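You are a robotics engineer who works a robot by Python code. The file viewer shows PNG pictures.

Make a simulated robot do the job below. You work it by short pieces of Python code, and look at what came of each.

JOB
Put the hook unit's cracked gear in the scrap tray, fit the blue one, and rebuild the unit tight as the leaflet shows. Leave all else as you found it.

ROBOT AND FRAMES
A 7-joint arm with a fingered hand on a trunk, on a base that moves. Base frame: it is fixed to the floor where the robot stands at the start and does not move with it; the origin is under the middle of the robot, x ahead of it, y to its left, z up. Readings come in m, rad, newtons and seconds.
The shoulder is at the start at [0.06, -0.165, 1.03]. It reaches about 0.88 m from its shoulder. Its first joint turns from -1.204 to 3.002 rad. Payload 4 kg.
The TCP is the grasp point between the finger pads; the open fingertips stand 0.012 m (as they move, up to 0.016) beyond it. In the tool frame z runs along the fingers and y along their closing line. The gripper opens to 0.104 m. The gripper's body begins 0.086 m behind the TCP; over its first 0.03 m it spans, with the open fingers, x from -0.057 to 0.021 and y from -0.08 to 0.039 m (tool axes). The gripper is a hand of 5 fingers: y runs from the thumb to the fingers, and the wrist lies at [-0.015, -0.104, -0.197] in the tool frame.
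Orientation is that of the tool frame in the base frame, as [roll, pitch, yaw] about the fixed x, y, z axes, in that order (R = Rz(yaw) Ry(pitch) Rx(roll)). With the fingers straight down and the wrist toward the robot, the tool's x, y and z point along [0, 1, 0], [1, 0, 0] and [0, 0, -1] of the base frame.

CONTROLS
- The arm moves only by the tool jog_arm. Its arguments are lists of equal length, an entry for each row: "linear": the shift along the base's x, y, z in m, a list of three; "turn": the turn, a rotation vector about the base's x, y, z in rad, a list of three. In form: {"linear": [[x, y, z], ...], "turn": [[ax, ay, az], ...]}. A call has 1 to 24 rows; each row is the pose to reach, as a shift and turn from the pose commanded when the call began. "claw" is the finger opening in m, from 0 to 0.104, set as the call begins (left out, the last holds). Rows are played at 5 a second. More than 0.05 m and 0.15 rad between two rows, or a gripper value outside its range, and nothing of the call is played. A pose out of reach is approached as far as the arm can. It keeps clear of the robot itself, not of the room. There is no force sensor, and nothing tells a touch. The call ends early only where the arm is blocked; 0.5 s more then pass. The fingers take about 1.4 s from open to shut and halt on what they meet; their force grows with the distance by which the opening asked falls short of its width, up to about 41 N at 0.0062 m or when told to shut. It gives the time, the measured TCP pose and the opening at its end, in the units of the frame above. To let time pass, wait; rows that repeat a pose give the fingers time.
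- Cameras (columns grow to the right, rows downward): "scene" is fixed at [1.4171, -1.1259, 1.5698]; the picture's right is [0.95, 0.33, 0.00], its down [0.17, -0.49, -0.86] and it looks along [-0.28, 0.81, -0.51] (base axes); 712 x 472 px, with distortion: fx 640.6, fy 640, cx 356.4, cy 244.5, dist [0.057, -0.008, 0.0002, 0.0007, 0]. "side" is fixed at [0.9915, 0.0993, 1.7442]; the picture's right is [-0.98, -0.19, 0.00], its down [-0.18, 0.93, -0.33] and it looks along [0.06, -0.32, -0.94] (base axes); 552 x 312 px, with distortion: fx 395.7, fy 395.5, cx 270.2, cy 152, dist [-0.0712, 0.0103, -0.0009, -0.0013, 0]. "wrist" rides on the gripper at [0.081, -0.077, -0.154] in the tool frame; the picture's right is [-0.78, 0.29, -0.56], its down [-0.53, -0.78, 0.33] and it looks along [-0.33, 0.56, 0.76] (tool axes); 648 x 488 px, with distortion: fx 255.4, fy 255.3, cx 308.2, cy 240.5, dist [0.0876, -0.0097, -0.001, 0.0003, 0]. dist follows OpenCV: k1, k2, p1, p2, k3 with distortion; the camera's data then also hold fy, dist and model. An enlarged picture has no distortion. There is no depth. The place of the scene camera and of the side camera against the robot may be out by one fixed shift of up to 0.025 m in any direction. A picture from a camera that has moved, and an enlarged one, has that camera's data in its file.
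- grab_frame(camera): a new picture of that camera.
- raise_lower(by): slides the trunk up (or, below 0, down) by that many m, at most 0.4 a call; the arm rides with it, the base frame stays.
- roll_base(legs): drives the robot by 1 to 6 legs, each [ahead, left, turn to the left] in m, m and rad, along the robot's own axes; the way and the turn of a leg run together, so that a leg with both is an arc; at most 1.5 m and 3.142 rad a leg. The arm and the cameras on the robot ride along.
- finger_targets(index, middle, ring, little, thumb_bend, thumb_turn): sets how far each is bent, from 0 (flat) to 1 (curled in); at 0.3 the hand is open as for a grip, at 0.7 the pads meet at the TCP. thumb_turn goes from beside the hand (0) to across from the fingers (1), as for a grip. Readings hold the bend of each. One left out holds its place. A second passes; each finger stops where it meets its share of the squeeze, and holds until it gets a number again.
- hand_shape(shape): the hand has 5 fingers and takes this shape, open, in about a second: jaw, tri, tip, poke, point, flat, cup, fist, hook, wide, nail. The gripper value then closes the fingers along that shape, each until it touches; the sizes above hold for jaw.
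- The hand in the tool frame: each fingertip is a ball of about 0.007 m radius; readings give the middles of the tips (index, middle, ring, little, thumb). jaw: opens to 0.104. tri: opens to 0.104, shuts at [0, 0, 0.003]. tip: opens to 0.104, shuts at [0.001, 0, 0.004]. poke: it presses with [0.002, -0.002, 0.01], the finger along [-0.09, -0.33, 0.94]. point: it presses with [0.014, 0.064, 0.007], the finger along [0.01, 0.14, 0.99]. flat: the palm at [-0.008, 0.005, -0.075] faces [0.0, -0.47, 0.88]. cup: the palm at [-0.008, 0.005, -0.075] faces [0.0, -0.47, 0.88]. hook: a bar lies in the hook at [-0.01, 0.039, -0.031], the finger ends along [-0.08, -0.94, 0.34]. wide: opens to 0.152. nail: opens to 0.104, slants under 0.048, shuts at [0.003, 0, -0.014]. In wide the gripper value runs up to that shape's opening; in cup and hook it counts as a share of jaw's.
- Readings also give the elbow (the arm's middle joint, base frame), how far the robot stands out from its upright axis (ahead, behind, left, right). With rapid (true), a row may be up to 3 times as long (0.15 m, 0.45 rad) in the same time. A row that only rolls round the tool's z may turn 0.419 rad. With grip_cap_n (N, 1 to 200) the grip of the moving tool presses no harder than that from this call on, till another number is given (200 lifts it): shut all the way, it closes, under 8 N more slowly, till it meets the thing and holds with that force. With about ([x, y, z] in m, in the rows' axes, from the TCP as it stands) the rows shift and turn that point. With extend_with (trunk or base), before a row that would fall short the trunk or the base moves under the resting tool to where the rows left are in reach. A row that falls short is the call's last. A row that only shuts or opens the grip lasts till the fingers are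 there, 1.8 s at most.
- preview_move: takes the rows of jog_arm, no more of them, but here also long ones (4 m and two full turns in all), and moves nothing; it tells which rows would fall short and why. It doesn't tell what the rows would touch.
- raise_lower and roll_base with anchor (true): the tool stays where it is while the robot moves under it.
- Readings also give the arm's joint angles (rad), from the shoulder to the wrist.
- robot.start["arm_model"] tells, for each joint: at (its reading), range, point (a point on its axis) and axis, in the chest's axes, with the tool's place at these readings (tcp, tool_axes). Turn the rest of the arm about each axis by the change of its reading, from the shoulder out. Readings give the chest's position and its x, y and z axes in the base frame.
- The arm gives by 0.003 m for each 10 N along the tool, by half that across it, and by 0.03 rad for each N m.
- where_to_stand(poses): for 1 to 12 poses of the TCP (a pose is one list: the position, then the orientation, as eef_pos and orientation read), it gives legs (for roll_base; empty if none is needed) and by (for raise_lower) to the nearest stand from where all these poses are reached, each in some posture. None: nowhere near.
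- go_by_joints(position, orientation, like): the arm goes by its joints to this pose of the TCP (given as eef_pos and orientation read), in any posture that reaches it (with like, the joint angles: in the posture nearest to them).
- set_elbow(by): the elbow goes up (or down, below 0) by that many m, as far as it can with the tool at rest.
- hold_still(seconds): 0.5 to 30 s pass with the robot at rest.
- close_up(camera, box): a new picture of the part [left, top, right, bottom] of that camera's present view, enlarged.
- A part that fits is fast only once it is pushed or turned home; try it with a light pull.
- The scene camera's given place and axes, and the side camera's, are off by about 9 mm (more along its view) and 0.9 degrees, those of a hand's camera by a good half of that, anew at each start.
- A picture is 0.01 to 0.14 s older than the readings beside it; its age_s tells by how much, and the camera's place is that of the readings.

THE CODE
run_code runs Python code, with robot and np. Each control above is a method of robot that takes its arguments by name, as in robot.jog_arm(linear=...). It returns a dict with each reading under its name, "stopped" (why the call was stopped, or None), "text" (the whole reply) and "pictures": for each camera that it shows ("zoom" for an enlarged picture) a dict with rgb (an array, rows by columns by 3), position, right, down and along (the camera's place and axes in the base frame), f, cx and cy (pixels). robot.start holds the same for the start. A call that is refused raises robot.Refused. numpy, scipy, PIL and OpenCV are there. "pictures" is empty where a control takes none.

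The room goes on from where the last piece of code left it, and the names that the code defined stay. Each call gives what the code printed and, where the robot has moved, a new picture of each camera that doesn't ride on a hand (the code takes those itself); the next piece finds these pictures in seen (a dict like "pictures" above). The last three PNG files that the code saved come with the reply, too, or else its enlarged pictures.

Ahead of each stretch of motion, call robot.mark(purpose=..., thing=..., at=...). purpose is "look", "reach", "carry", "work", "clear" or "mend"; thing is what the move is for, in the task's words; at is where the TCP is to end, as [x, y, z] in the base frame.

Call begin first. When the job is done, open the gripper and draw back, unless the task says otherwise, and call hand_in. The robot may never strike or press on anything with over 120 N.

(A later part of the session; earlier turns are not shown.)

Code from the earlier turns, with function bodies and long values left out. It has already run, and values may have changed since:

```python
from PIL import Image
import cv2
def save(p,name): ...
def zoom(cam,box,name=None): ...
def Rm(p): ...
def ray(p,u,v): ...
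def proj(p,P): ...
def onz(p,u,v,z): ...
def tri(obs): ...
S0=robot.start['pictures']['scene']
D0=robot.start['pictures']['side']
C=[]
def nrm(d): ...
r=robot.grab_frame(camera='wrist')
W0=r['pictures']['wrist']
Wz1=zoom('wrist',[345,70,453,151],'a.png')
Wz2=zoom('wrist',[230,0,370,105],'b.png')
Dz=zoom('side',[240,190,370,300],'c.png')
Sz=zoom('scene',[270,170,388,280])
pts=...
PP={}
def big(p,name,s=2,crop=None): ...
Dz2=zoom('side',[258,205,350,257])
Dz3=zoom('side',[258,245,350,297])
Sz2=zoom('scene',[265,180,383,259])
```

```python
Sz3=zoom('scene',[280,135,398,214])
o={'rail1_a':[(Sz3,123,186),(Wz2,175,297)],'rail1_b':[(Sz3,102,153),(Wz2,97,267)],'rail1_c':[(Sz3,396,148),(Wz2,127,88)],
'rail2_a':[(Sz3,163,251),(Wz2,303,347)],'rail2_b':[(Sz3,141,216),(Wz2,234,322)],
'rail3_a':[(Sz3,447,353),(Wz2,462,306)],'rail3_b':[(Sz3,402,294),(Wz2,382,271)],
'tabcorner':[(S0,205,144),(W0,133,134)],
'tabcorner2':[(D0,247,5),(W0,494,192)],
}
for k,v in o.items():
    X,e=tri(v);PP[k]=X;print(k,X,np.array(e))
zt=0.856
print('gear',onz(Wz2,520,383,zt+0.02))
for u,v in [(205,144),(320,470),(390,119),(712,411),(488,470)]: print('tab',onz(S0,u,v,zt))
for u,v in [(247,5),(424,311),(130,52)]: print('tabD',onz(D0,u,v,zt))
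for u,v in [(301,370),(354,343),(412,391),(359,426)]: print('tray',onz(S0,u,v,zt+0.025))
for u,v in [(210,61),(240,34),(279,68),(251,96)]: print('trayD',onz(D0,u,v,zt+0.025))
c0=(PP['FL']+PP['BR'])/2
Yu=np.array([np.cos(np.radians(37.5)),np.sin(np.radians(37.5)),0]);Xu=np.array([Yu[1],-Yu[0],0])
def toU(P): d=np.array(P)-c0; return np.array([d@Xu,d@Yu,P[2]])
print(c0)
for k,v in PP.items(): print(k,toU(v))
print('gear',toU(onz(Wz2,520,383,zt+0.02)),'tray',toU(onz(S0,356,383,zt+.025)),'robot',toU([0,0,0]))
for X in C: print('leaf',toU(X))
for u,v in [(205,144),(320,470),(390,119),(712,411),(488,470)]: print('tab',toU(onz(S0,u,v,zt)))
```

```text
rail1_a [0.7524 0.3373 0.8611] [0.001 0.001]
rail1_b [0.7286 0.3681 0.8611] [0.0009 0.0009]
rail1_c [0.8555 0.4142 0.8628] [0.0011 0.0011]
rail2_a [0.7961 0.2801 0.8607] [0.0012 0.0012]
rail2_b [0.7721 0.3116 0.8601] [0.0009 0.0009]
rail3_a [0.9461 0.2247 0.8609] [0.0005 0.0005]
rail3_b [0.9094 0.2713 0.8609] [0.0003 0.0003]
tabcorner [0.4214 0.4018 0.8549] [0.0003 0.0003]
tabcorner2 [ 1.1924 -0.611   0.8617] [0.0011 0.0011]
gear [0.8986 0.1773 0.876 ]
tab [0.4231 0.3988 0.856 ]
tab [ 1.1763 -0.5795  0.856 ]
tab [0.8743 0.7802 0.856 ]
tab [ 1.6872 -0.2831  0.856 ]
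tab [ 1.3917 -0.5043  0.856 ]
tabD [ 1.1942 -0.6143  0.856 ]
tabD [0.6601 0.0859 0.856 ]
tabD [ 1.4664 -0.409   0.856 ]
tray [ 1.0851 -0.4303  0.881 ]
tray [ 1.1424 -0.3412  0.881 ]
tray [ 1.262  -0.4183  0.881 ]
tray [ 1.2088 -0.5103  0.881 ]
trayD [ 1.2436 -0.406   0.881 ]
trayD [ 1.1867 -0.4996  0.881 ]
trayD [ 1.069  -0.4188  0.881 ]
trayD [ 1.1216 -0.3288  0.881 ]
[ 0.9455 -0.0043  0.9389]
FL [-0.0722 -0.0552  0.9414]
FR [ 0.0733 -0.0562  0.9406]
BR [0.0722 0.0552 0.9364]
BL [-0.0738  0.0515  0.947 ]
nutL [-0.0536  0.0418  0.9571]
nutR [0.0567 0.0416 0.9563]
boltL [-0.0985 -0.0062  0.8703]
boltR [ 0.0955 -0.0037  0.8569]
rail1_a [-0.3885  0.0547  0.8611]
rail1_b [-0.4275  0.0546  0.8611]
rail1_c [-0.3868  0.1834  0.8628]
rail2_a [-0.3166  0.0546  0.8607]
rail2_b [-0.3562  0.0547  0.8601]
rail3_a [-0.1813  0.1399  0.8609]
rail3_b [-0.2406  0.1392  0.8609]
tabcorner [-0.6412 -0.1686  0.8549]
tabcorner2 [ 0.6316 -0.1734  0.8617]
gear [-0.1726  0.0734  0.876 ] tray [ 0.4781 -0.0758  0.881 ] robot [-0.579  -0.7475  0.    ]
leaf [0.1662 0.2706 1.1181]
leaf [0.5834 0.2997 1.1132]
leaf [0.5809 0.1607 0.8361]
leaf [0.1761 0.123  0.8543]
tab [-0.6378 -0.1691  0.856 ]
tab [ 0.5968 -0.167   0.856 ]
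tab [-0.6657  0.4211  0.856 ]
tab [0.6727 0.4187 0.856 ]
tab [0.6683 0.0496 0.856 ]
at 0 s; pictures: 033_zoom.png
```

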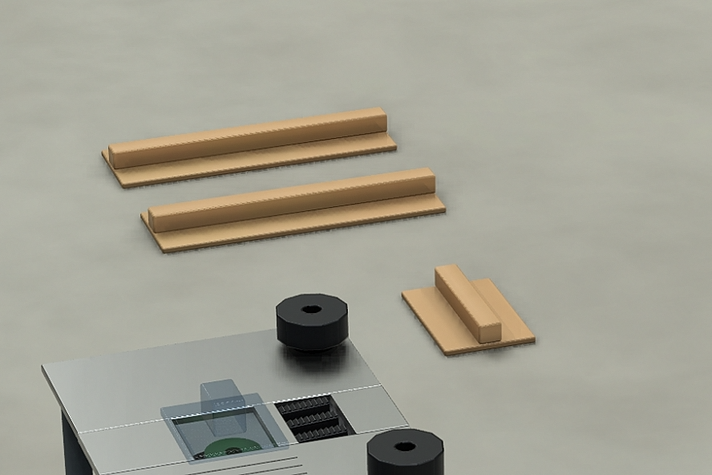

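```python
from scipy.spatial.transform import Rotation as Ro
from scipy.optimize import least_squares
AM=robot.start['arm_model']
q0=np.array(AM['at']);JR=np.array(AM['range']);JP=np.array(AM['point']);JA=np.array(AM['axis']);JA/=np.linalg.norm(JA,axis=1)[:,None]
T0=np.eye(4);T0[:3,:3]=np.array(AM['tool_axes']).T;T0[:3,3]=AM['tcp']
def fk(q,full=False):
    T=np.eye(4);ps=[];ax=[]
    for i in range(7):
        ps.append(T[:3,:3]@JP[i]+T[:3,3]);ax.append(T[:3,:3]@JA[i])
        R=Ro.from_rotvec(JA[i]*(q[i]-q0[i])).as_matrix();M=np.eye(4);M[:3,:3]=R;M[:3,3]=JP[i]-R@JP[i];T=T@M
    T=T@T0
    return (T,np.array(ps),np.array(ax)) if full else T
def ik(p,R,q,it=60):
    q=q.copy();mid=JR.mean(1);half=(JR[:,1]-JR[:,0])/2
    for k in range(it):
        T,ps,ax=fk(q,True)
        e=np.r_[p-T[:3,3],0.3*Ro.from_matrix(R@T[:3,:3].T).as_rotvec()]
        J=np.r_[np.cross(ax,T[:3,3]-ps).T,0.3*ax.T]
        Ji=J.T@np.linalg.inv(J@J.T+1e-4*np.eye(6))
        g=-((q-mid)/half)**5*0.3
        dq=Ji@e+(np.eye(7)-Ji@J)@g*(k<it-10)
        q=np.clip(q+dq*min(1,0.3/max(np.abs(dq).max(),1e-9)),JR[:,0]+0.03,JR[:,1]-0.03)
    return q,np.linalg.norm(e)
def Rdown(a): # tool y points at angle a (about z) in the given frame
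    y=np.array([np.cos(a),np.sin(a),0]);z=np.array([0,0,-1.]);return np.array([np.cross(y,z),y,z]).T
# chest frame: ahead=Yu, left=-Xu
for (sx,sy,h) in [(-0.12,-0.47,1.03),(-0.12,-0.47,1.25),(-0.12,-0.47,1.38),(-0.12,-0.55,1.25),(-0.05,-0.5,1.25)]:
    def cp(X,Y,z): return np.array([Y-sy,-(X-sx),z-h])
    print('stand',sx,sy,h)
    for nm,P in [('nutR',(0.055,0.042,0.95))]:
        qs,e=ik(cp(*P),Rdown(np.radians(60)),q0,150)
        print(nm,qs,e,fk(qs,True)[1][3])
        for sg in (1,-1):
            q=qs
            for a in range(60,60+sg*300,sg*15):
                q2,e=ik(cp(*P),Rdown(np.radians(a)),q,25)
                if e>1e-3: break
                q=q2
            print('  lim',a-sg*15,q,fk(q,True)[1][3])
    for nm,P,a in [('rail',(-0.372,0.12,0.875),0),('tray',(0.478,-0.076,0.89),90),('gear',(0,0,0.885),90),('blue',(-0.17,0.07,0.87),90),('park',(0.3,-0.1,0.865),90)]:
        q,e=ik(cp(*P),Rdown(np.radians(a)),qs,100);print('  ',nm,q,round(e,4),fk(q,True)[1][3])
zoom('scene',[20,10,138,110],'a.png');
```

```text
stand -0.12 -0.47 1.03
nutR [ 1.5037  1.0705 -1.1284  1.7907  1.8241 -1.337  -0.3077] 1.4274126857646445e-16 [ 0.2374 -0.4543 -0.003 ]
  lim 135 [ 1.7296  0.7431 -1.4774  1.2671  2.2895 -1.9018 -1.6306] [ 0.3184 -0.38    0.0441]
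  lim -120 [ 2.259   0.3859 -2.2949  1.4817  2.0829 -1.9086  2.843 ] [ 0.3141 -0.2787  0.1938]
   rail [ 1.6747 -0.2336 -1.5805  1.072   1.0503 -1.428   1.3465] 0.0 [ 0.3826 -0.0665  0.0342]
   tray [ 1.7684  1.2606 -1.6434  0.5649  2.0545 -1.9771 -2.1   ] 0.0342 [ 0.1789 -0.4824  0.023 ]
   gear [ 1.3353  0.971  -1.1065  1.8316  1.9413 -1.379  -0.7268] 0.0 [ 0.2614 -0.4353 -0.0391]
   blue [ 1.3911  0.4628 -1.1927  1.5008  1.738  -1.3092 -0.5858] 0.0 [ 0.3672 -0.2998 -0.048 ]
   park [ 1.0619  1.6122 -0.9899  1.6075  2.241  -1.6279 -1.5251] 0.0 [ 0.0659 -0.5051  0.0085]
stand -0.12 -0.47 1.25
nutR [ 0.8807  1.0519 -0.9909  1.8055  1.5268 -1.0166 -0.471 ] 2.0539381825018959e-16 [ 0.2067 -0.4517 -0.1078]
  lim 210 [ 1.5626  0.5042 -1.8827  1.3032  1.8174 -1.8903 -2.8764] [ 0.3651 -0.3122 -0.0081]
  lim -105 [ 1.6625  0.5195 -2.013   1.6093  1.488  -1.8009  2.9034] [ 0.3619 -0.3178  0.0199]
   rail [ 1.1093 -0.2871 -1.4516  0.8917  0.4507 -1.2646  1.3007] 0.0 [ 0.3465 -0.0494 -0.1401]
   tray [ 1.0684  0.9928 -0.8543  0.1214  1.6393 -1.8621 -2.4897] 0.001 [ 0.2386 -0.4412 -0.0836]
   gear [ 0.7879  0.8815 -1.0072  1.7148  1.6257 -1.1605 -0.9885] 0.0 [ 0.2286 -0.4164 -0.1537]
   blue [ 0.9541  0.3927 -1.1381  1.3488  1.4555 -1.1319 -0.8481] 0.0 [ 0.3254 -0.2781 -0.1783]
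   park [ 0.0133  1.2913 -0.2596  1.4485  1.9717 -1.3871 -1.7721] 0.0 [ 0.0791 -0.4901 -0.0982]
stand -0.12 -0.47 1.38
nutR [ 0.6242  0.9146 -0.9444  1.6054  1.4229 -0.8612 -0.6602] 3.8854191914256445e-16 [ 0.1968 -0.4243 -0.1715]
  lim 210 [ 1.2855  0.4115 -1.8244  1.0747  1.6201 -1.763  -2.9688] [ 0.3635 -0.2829 -0.0942]
  lim -120 [ 0.5161 -0.3556  0.229   1.287  -1.0611 -1.9542  1.8057] [ 0.2338 -0.0508 -0.2687]
   rail [ 0.9069 -0.3714 -1.3933  0.3601  0.2294 -0.8899  1.2657] 0.1045 [ 0.3047 -0.023  -0.1876]
   tray [ 0.8585  0.8784 -0.414   0.0649  1.3103 -1.7233 -2.598 ] 0.0501 [ 0.2394 -0.4213 -0.1316]
   gear [ 0.5598  0.7067 -0.9192  1.4349  1.5026 -1.0841 -1.2395] 0.0 [ 0.2117 -0.3735 -0.221 ]
   blue [ 0.7692  0.2412 -1.0534  1.0084  1.3812 -1.0268 -1.1564] 0.0 [ 0.2983 -0.2291 -0.2329]
   park [ 0.1386  0.9973 -0.3681  1.1191  1.7546 -1.376  -1.9742] 0.0 [ 0.1034 -0.4465 -0.1859]
stand -0.12 -0.55 1.25
nutR [ 0.9769  0.8426 -0.9676  1.4704  1.5376 -1.1176 -0.6235] 1.9760295005910953e-16 [ 0.2626 -0.4075 -0.1236]
  lim 165 [ 1.4108  0.2943 -1.5755  0.5345  1.8599 -1.9771 -2.5942] [ 0.3853 -0.2442 -0.0523]
  lim -135 [ 1.5804  0.2812 -2.0038  0.9117  1.725  -1.8752  2.9388] [ 0.39   -0.2416 -0.0047]
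   rail [ 1.2086 -0.3714 -1.3915  0.2503  0.5881 -0.9637  1.0271] 0.1832 [ 0.3493 -0.023  -0.1059]
   tray [ 1.0033  0.9581 -0.4364  0.3649  1.3008 -1.9117 -2.2923] 0.0495 [ 0.2389 -0.438  -0.0931]
   gear [ 0.9166  0.6999 -1.0125  1.3671  1.6564 -1.2563 -1.1375] 0.0 [ 0.28   -0.3708 -0.156 ]
   blue [ 1.059   0.1913 -1.0656  0.8738  1.5188 -1.2026 -1.1268] 0.0 [ 0.3572 -0.2122 -0.1561]
   park [ 0.5789  1.1328 -0.6801  1.157   1.8982 -1.4927 -1.782 ] 0.0 [ 0.1566 -0.4673 -0.1214]
stand -0.05 -0.5 1.25
nutR [ 0.9853  0.8606 -1.0815  1.7342  1.4067 -1.0339 -0.3272] 3.276011155264651e-16 [ 0.2596 -0.411  -0.1216]
  lim 210 [ 1.5275  0.2822 -1.8467  1.063   1.8363 -1.927  -2.8863] [ 0.3897 -0.2409 -0.0193]
  lim -105 [ 1.6644  0.2885 -2.0389  1.3895  1.5898 -1.7829  2.8908] [ 0.3887 -0.2443  0.0225]
   rail [ 1.172  -0.3714 -1.4442  0.2544  0.523  -1.0279  1.1659] 0.1237 [ 0.3448 -0.0228 -0.1174]
   tray [ 0.7653  1.169  -0.807   0.7889  1.9337 -1.6832 -2.0711] 0.0 [ 0.1697 -0.472  -0.0956]
   gear [ 0.8864  0.6921 -1.088   1.6093  1.5497 -1.1513 -0.8869] 0.0 [ 0.276  -0.3681 -0.165 ]
   blue [ 1.0268  0.17   -1.1668  1.0851  1.4478 -1.1113 -0.8809] 0.0 [ 0.352  -0.2041 -0.1678]
   park [ 0.2455  1.2374 -0.4894  1.5649  1.9056 -1.3055 -1.5833] 0.0 [ 0.1048 -0.4829 -0.112 ]
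at 0 s; pictures: a.png
```

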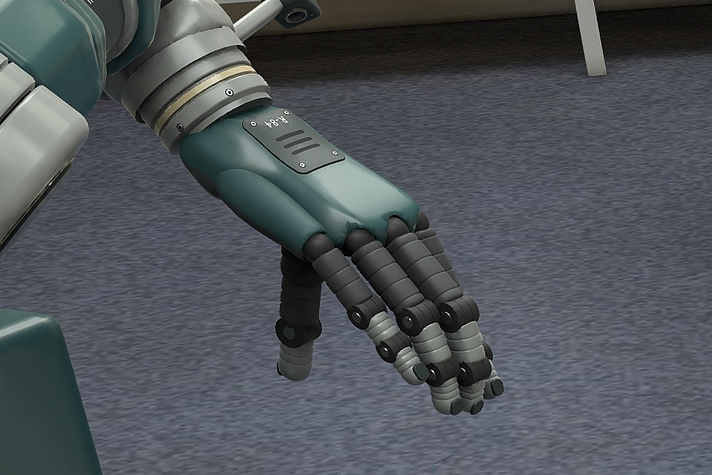

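```python
def fromU(X,Y,z): 
    P=c0+X*Xu+Y*Yu; return np.array([P[0],P[1],z])
LAST={}
def st(r,show=True):
    global LAST
    LAST=r
    if show:
        print('t',r['time'],'stopped',r['stopped'],'pos',np.array(r['eef_pos']),'U',toU(r['eef_pos']),'rpy',np.array(r['orientation']),'gap',r['finger_gap'])
    return r
robot.mark(purpose='reach',thing='clear window of the hook unit',at=list(map(float,fromU(0,0,0.955))))
st(robot.raise_lower(by=0.2))
d=fromU(-0.12,-0.47,0)[:2]-np.array(LAST['robot x, y, heading'][:2]);th=np.radians(37.5)
Rr=np.array([[np.cos(th/2),np.sin(th/2)],[-np.sin(th/2),np.cos(th/2)]]);al=Rr@d*(th/2)/np.sin(th/2)
print(d,al)
r=st(robot.roll_base(legs=[[float(al[0]),float(al[1]),float(th)]]));print(r['text'])
print(toU(r['robot x, y, heading']))
W1=robot.grab_frame(camera='wrist')['pictures']['wrist'];save(W1,'a.png');R1=r
```

```text
t 3.0 stopped None pos [0.2559 0.1805 1.2606] U [-0.5664 -0.4346  1.2606] rpy [-3.14  -0.003  1.574] gap 0.1037
[ 0.501 -0.195] [ 0.4191 -0.352 ]
t 6.6 stopped None pos [0.599  0.098  1.2624] U [-0.2921 -0.2126  1.2624] rpy [-3.139 -0.001  2.218] gap 0.1037
time: 6.6
eef_pos: [0.599, 0.098, 1.2624]
orientation: [-3.139, -0.001, 2.218]
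finger_gap: 0.1037
shape: jaw
bend: [0.3, 0.3, 0.3, 0.3, 0.3, 0.97]
fingertips: [[0.006, 0.0576, 0.0032], [-0.0109, 0.0592, 0.0048], [-0.0277, 0.0588, 0.0], [-0.043, 0.057, -0.0187], [0.0005, -0.0589, 0.002]]
joint angles: [2.29, -0.098, -1.215, 1.916, 1.765, -1.871, 2.056]
elbow: [0.8192, -0.1068, 1.4566]
trunk travel left (down, up): [-0.724, 0.186]
robot x, y, heading: [0.5039, -0.1989, 0.644]
stands out: [0.393, 0.24, 0.24, 0.24]
chest position: [0.5032, -0.1996, 1.2284]
chest axes: [[0.799, 0.6014, -0.0019], [-0.6014, 0.799, 0.0005], [0.0018, 0.0008, 1.0]]
[-0.1145 -0.4688  0.644 ]
at 7 s; pictures: scene, side, a.png
```

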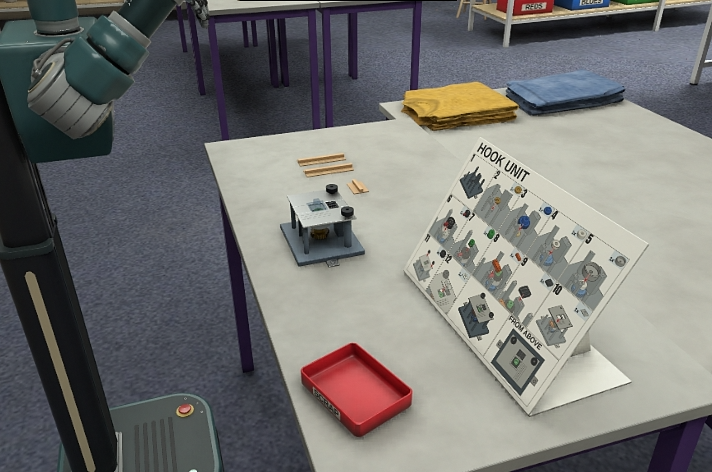

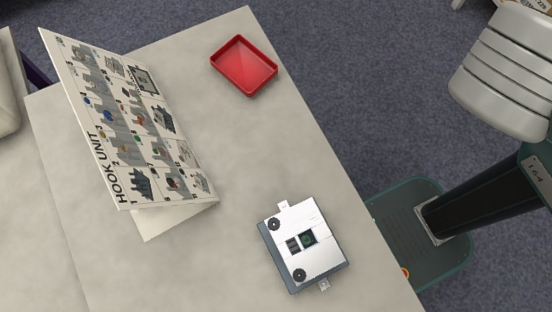

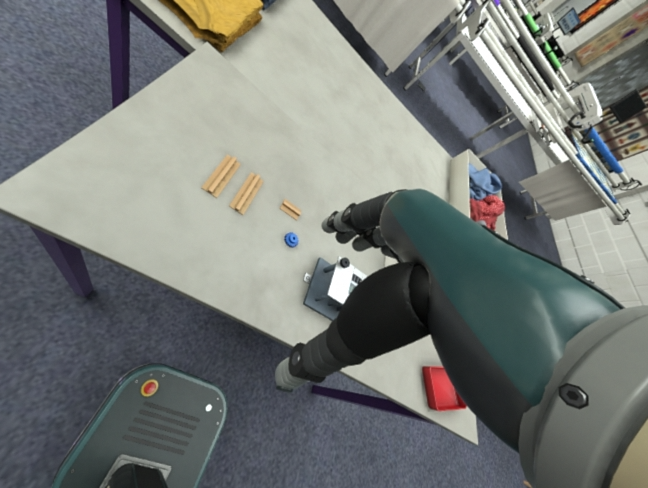

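```python
def Rof(r): return Ro.from_euler('xyz',r['orientation']).as_matrix()
AU=np.radians(37.5)
def RU(deg): return Rdown(AU+np.radians(deg))
def yawU(R): return np.degrees(np.arctan2(R[1,1],R[0,1])-AU)
CMD={'p':np.array(LAST['eef_pos']),'R':Rof(LAST)}
def play(poses,**kw):
    out=None
    for i in range(0,len(poses),24):
        ch=poses[i:i+24]
        lin=[[float(a) for a in (p-CMD['p'])] for p,R in ch]
        tr=[[float(a) for a in Ro.from_matrix(R@CMD['R'].T).as_rotvec()] for p,R in ch]
        out=robot.jog_arm(linear=lin,turn=tr,**kw)
        CMD['p'],CMD['R']=ch[-1][0].copy(),ch[-1][1].copy()
        if out['stopped']:
            print('STOPPED',out['stopped']);print(out['text']);CMD['p']=np.array(out['eef_pos']);CMD['R']=Rof(out);break
    st(out)
    print('   err mm',(np.array(out['eef_pos'])-CMD['p'])*1000,'rot mrad',Ro.from_matrix(Rof(out)@CMD['R'].T).as_rotvec()*1000,'yaw',round(yawU(Rof(out)),1),'q',out['joint angles'])
    return out
def path(wps,v=0.04,w=0.13,blend=0.03,vend=0.012):
    # wps: list of (p,R[,vmax]); dense polyline with rounded corners, then timed
    P=[CMD['p']]+[np.array(a[0],float) for a in wps];Rs=[CMD['R']]+[a[1] for a in wps];V=[a[2] if len(a)>2 else v for a in wps]
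    dp=[];dr=[];dv=[]
    for i in range(len(wps)):
        rv=Ro.from_matrix(Rs[i+1]@Rs[i].T).as_rotvec();L=np.linalg.norm(P[i+1]-P[i])
        n=max(2,int(max(L/0.0005,np.linalg.norm(rv)/0.004)))
        for t in np.arange(n)/n:
            dp.append(P[i]+t*(P[i+1]-P[i]));dr.append(Ro.from_rotvec(rv*t).as_matrix()@Rs[i]);dv.append(V[i])
    dp.append(P[-1]);dr.append(Rs[-1]);dv.append(V[-1]);dp=np.array(dp)
    ds=np.linalg.norm(np.diff(dp,axis=0),axis=1);da=np.array([Ro.from_matrix(dr[i+1]@dr[i].T).magnitude() for i in range(len(dr)-1)])
    ds=np.maximum(ds,da*v/w);s=np.r_[0,np.cumsum(ds)]
    vl=np.array(dv);vl[0]=min(vl[0],0.006);vl[-1]=min(vl[-1],0.004);acc=0.016
    for i in range(1,len(vl)): vl[i]=min(vl[i],np.sqrt(vl[i-1]**2+2*acc*ds[i-1]))
    for i in range(len(vl)-2,-1,-1): vl[i]=min(vl[i],np.sqrt(vl[i+1]**2+2*acc*ds[i]))
    t=np.r_[0,np.cumsum(ds/((vl[1:]+vl[:-1])/2))];n=max(1,int(np.ceil(t[-1])))
    idx=[int(np.argmin(abs(t-t[-1]*k/n))) for k in range(1,n+1)];idx[-1]=len(t)-1
    return [(dp[i],dr[i]) for i in idx]
def go(wps,v=0.04,hold=0,**kw):
    ps=path(wps,v=v);ps+= [ps[-1]]*hold
    return play(ps,**kw)
WP={}
def wpic(name,f=None,box=None):
    if box is None: r=robot.grab_frame(camera='wrist');p=r['pictures']['wrist']
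    else: r=robot.close_up(camera='wrist',box=box);p=r['pictures']['zoom']
    p['tp']=np.array(r.get('eef_pos',LAST['eef_pos']));p['tR']=Rof(r if 'orientation' in r else LAST);p['tips']=np.array(r.get('fingertips',LAST['fingertips']))
    WP[name]=p
    if f: save(p,f)
    return p
p=wpic('w1a',box=[190,140,370,275]);wpic('w1b',box=[280,220,388,301])
r=st(robot.hand_shape(shape='tip'));print(r['fingertips'],r['bend'])
r=go([(fromU(-0.09,-0.04,1.06),RU(0))],claw=0.04);print(r['fingertips'],r['bend'],r['elbow'])
wpic('w2','a.png');
```

```text
t 7.5 stopped None pos [0.5989 0.0978 1.2625] U [-0.292  -0.2128  1.2625] rpy [-3.14  -0.001  2.218] gap 0.1036
[[0.0005, 0.0586, 0.0032], [-0.009, -0.0044, -0.0457], [-0.0255, -0.0067, -0.054], [-0.036, -0.0092, -0.0567], [0.0005, -0.0589, 0.002]] [0.31, 0.92, 0.94, 0.93, 0.3, 0.97]
t 10.9 stopped None pos [0.8565 0.0439 1.0591] U [-0.0924 -0.0413  1.0591] rpy [ 3.14  -0.002  2.228] gap 0.0387
   err mm [-2.4873  1.1565 -0.9   ] rot mrad [ 2.5563 -0.0426  2.7036] yaw 0.2 q [1.979, 0.607, -1.871, 2.339, 1.117, -1.4, 1.791]
[[-0.0007, 0.0274, 0.0035], [-0.0089, -0.0038, -0.0466], [-0.025, -0.0069, -0.0554], [-0.0361, -0.0074, -0.0619], [0.0001, -0.0282, 0.0029]] [0.54, 0.93, 0.95, 0.96, 0.55, 1.0] [0.9718, -0.2777, 1.3375]
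at 11 s; pictures: scene, side, a.png
```

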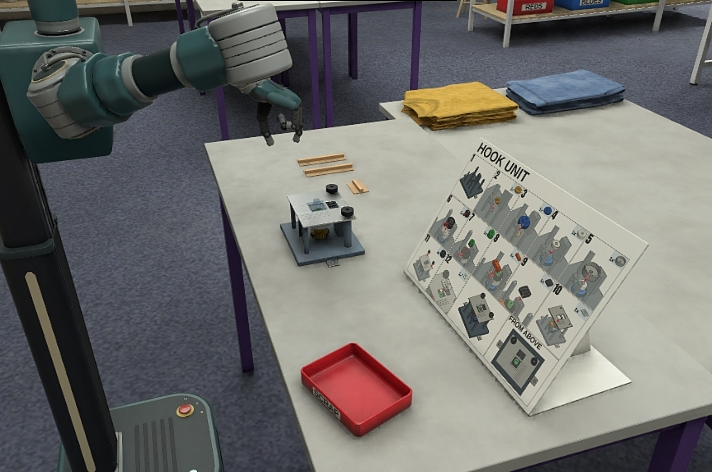

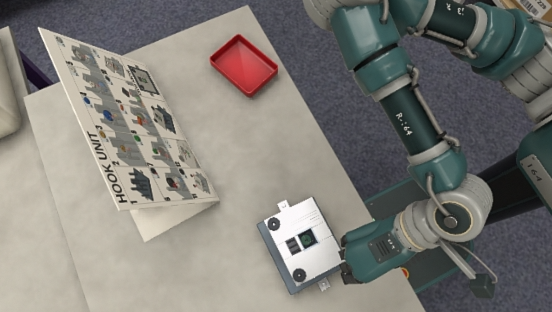

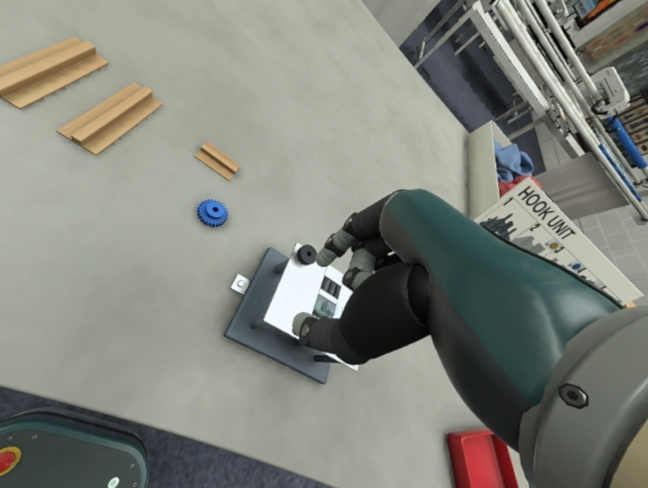

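```python
r=robot.grab_frame(camera='wrist');print(r.keys());print(r['text'])
p=wpic('w2a',box=[215,235,375,385]);big(p,'a.png')
print(p['tp'],p['position'],p['tR'].T@(p['position']-p['tp']),Rm(p)@p['tR'])
p=wpic('w2b',box=[160,130,268,235]);big(p,'b.png')
S2=zoom('scene',[225,75,343,154]);big(S2,'c.png')
```

```text
dict_keys(['stopped', 'text', 'taken', 'pictures'])
taken
[0.8565 0.0439 1.0591] [0.7472 0.06   1.2145] [ 0.0798 -0.0765 -0.1554] [[-0.7758  0.2967 -0.557 ]
 [-0.535  -0.7771  0.3313]
 [-0.3346  0.555   0.7616]]
at 11 s; pictures: a.png, b.png, c.png
```

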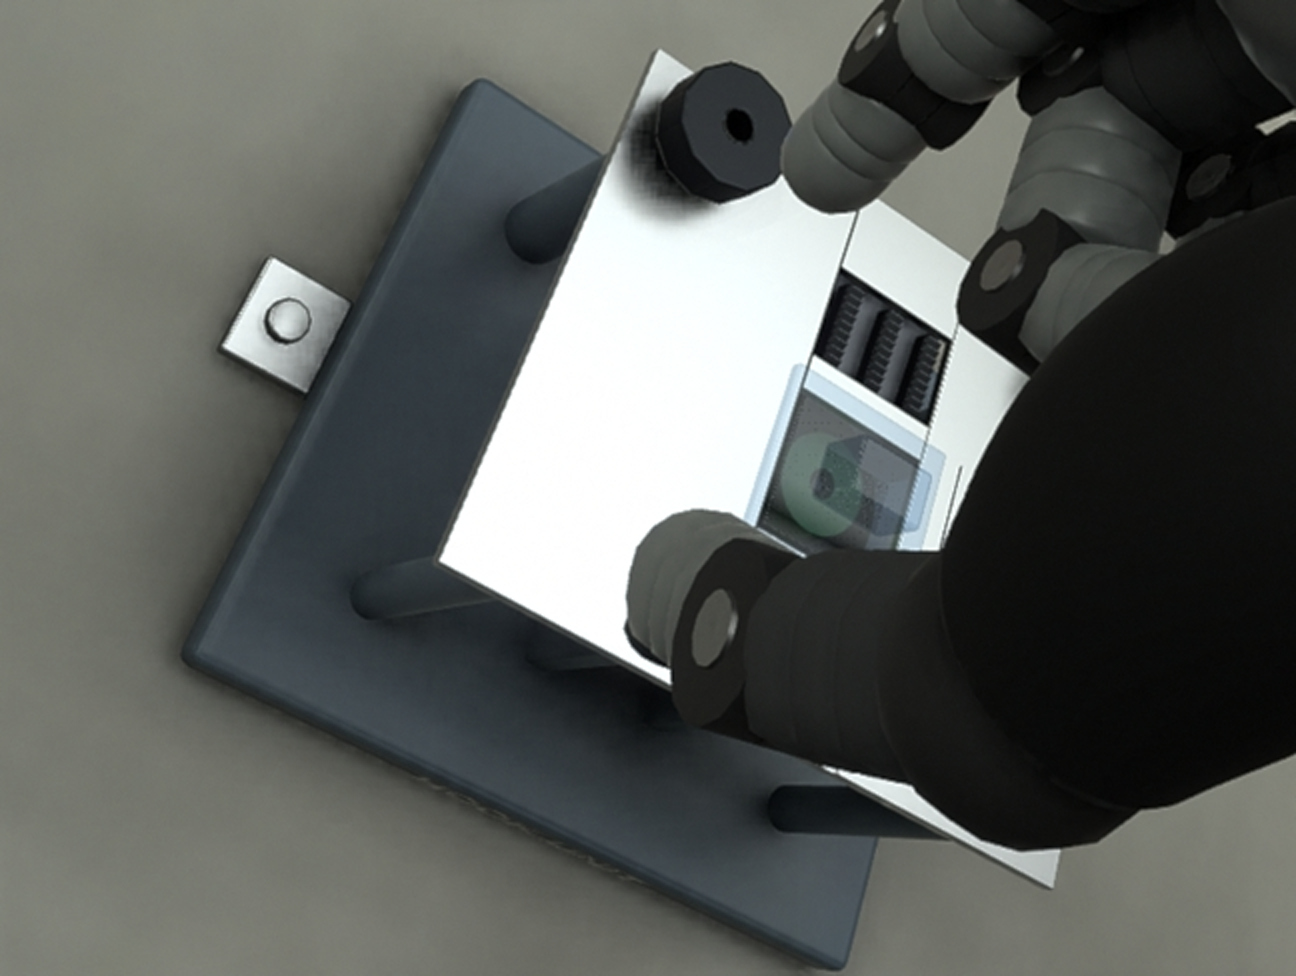

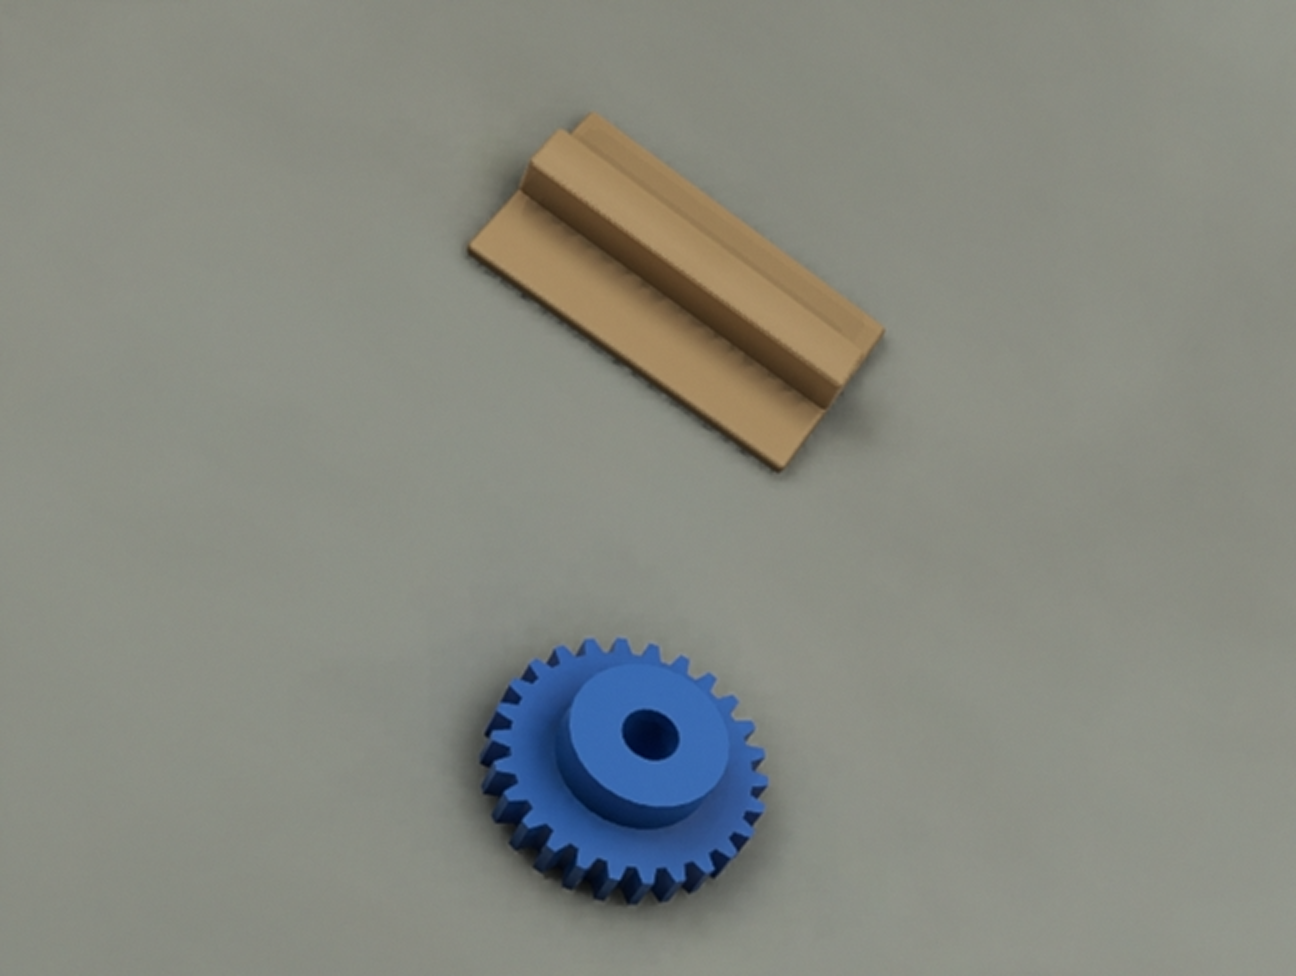

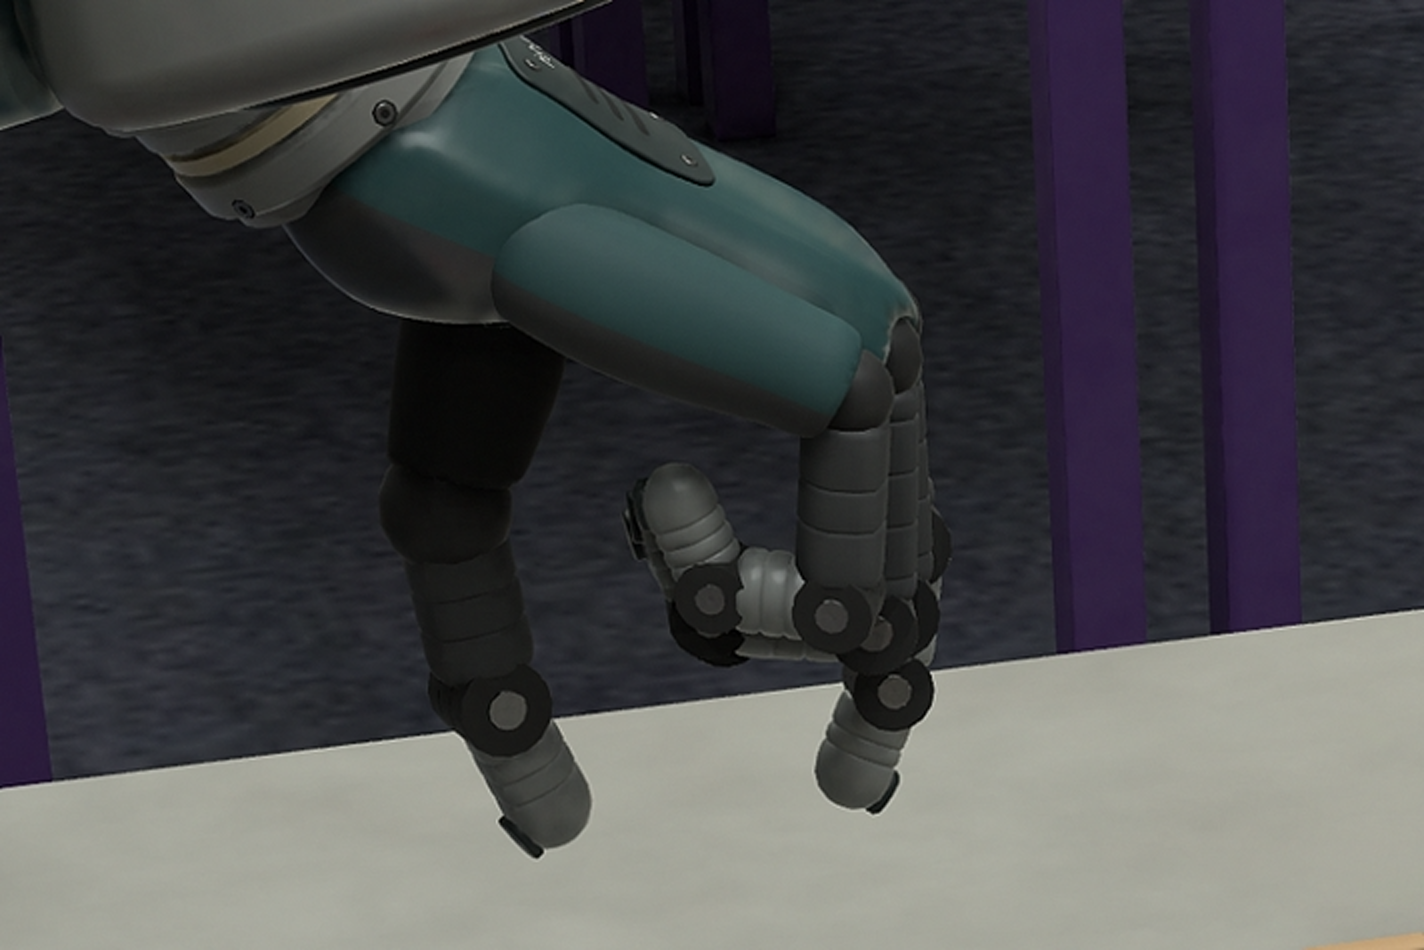

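```python
big(WP['w1a'],'a.png');big(WP['w1b'],'b.png')
p=wpic('w2c',box=[0,20,180,165]);big(p,'c.png')
Ms=[]
for pic,r in [(robot.start['pictures']['wrist'],robot.start),(W1,R1)]:
    R=Rof(r);print(R.T@(pic['position']-np.array(r['eef_pos'])),(Rm(pic)@R).ravel())
```

```text
[ 0.0808 -0.0782 -0.1555] [-0.7765  0.2944 -0.5571 -0.5332 -0.7781  0.3319 -0.3359  0.5548  0.7612]
[ 0.0817 -0.0786 -0.1547] [-0.7768  0.2952 -0.5562 -0.5336 -0.7776  0.3326 -0.3344  0.5552  0.7616]
at 11 s; pictures: a.png, b.png, c.png
```

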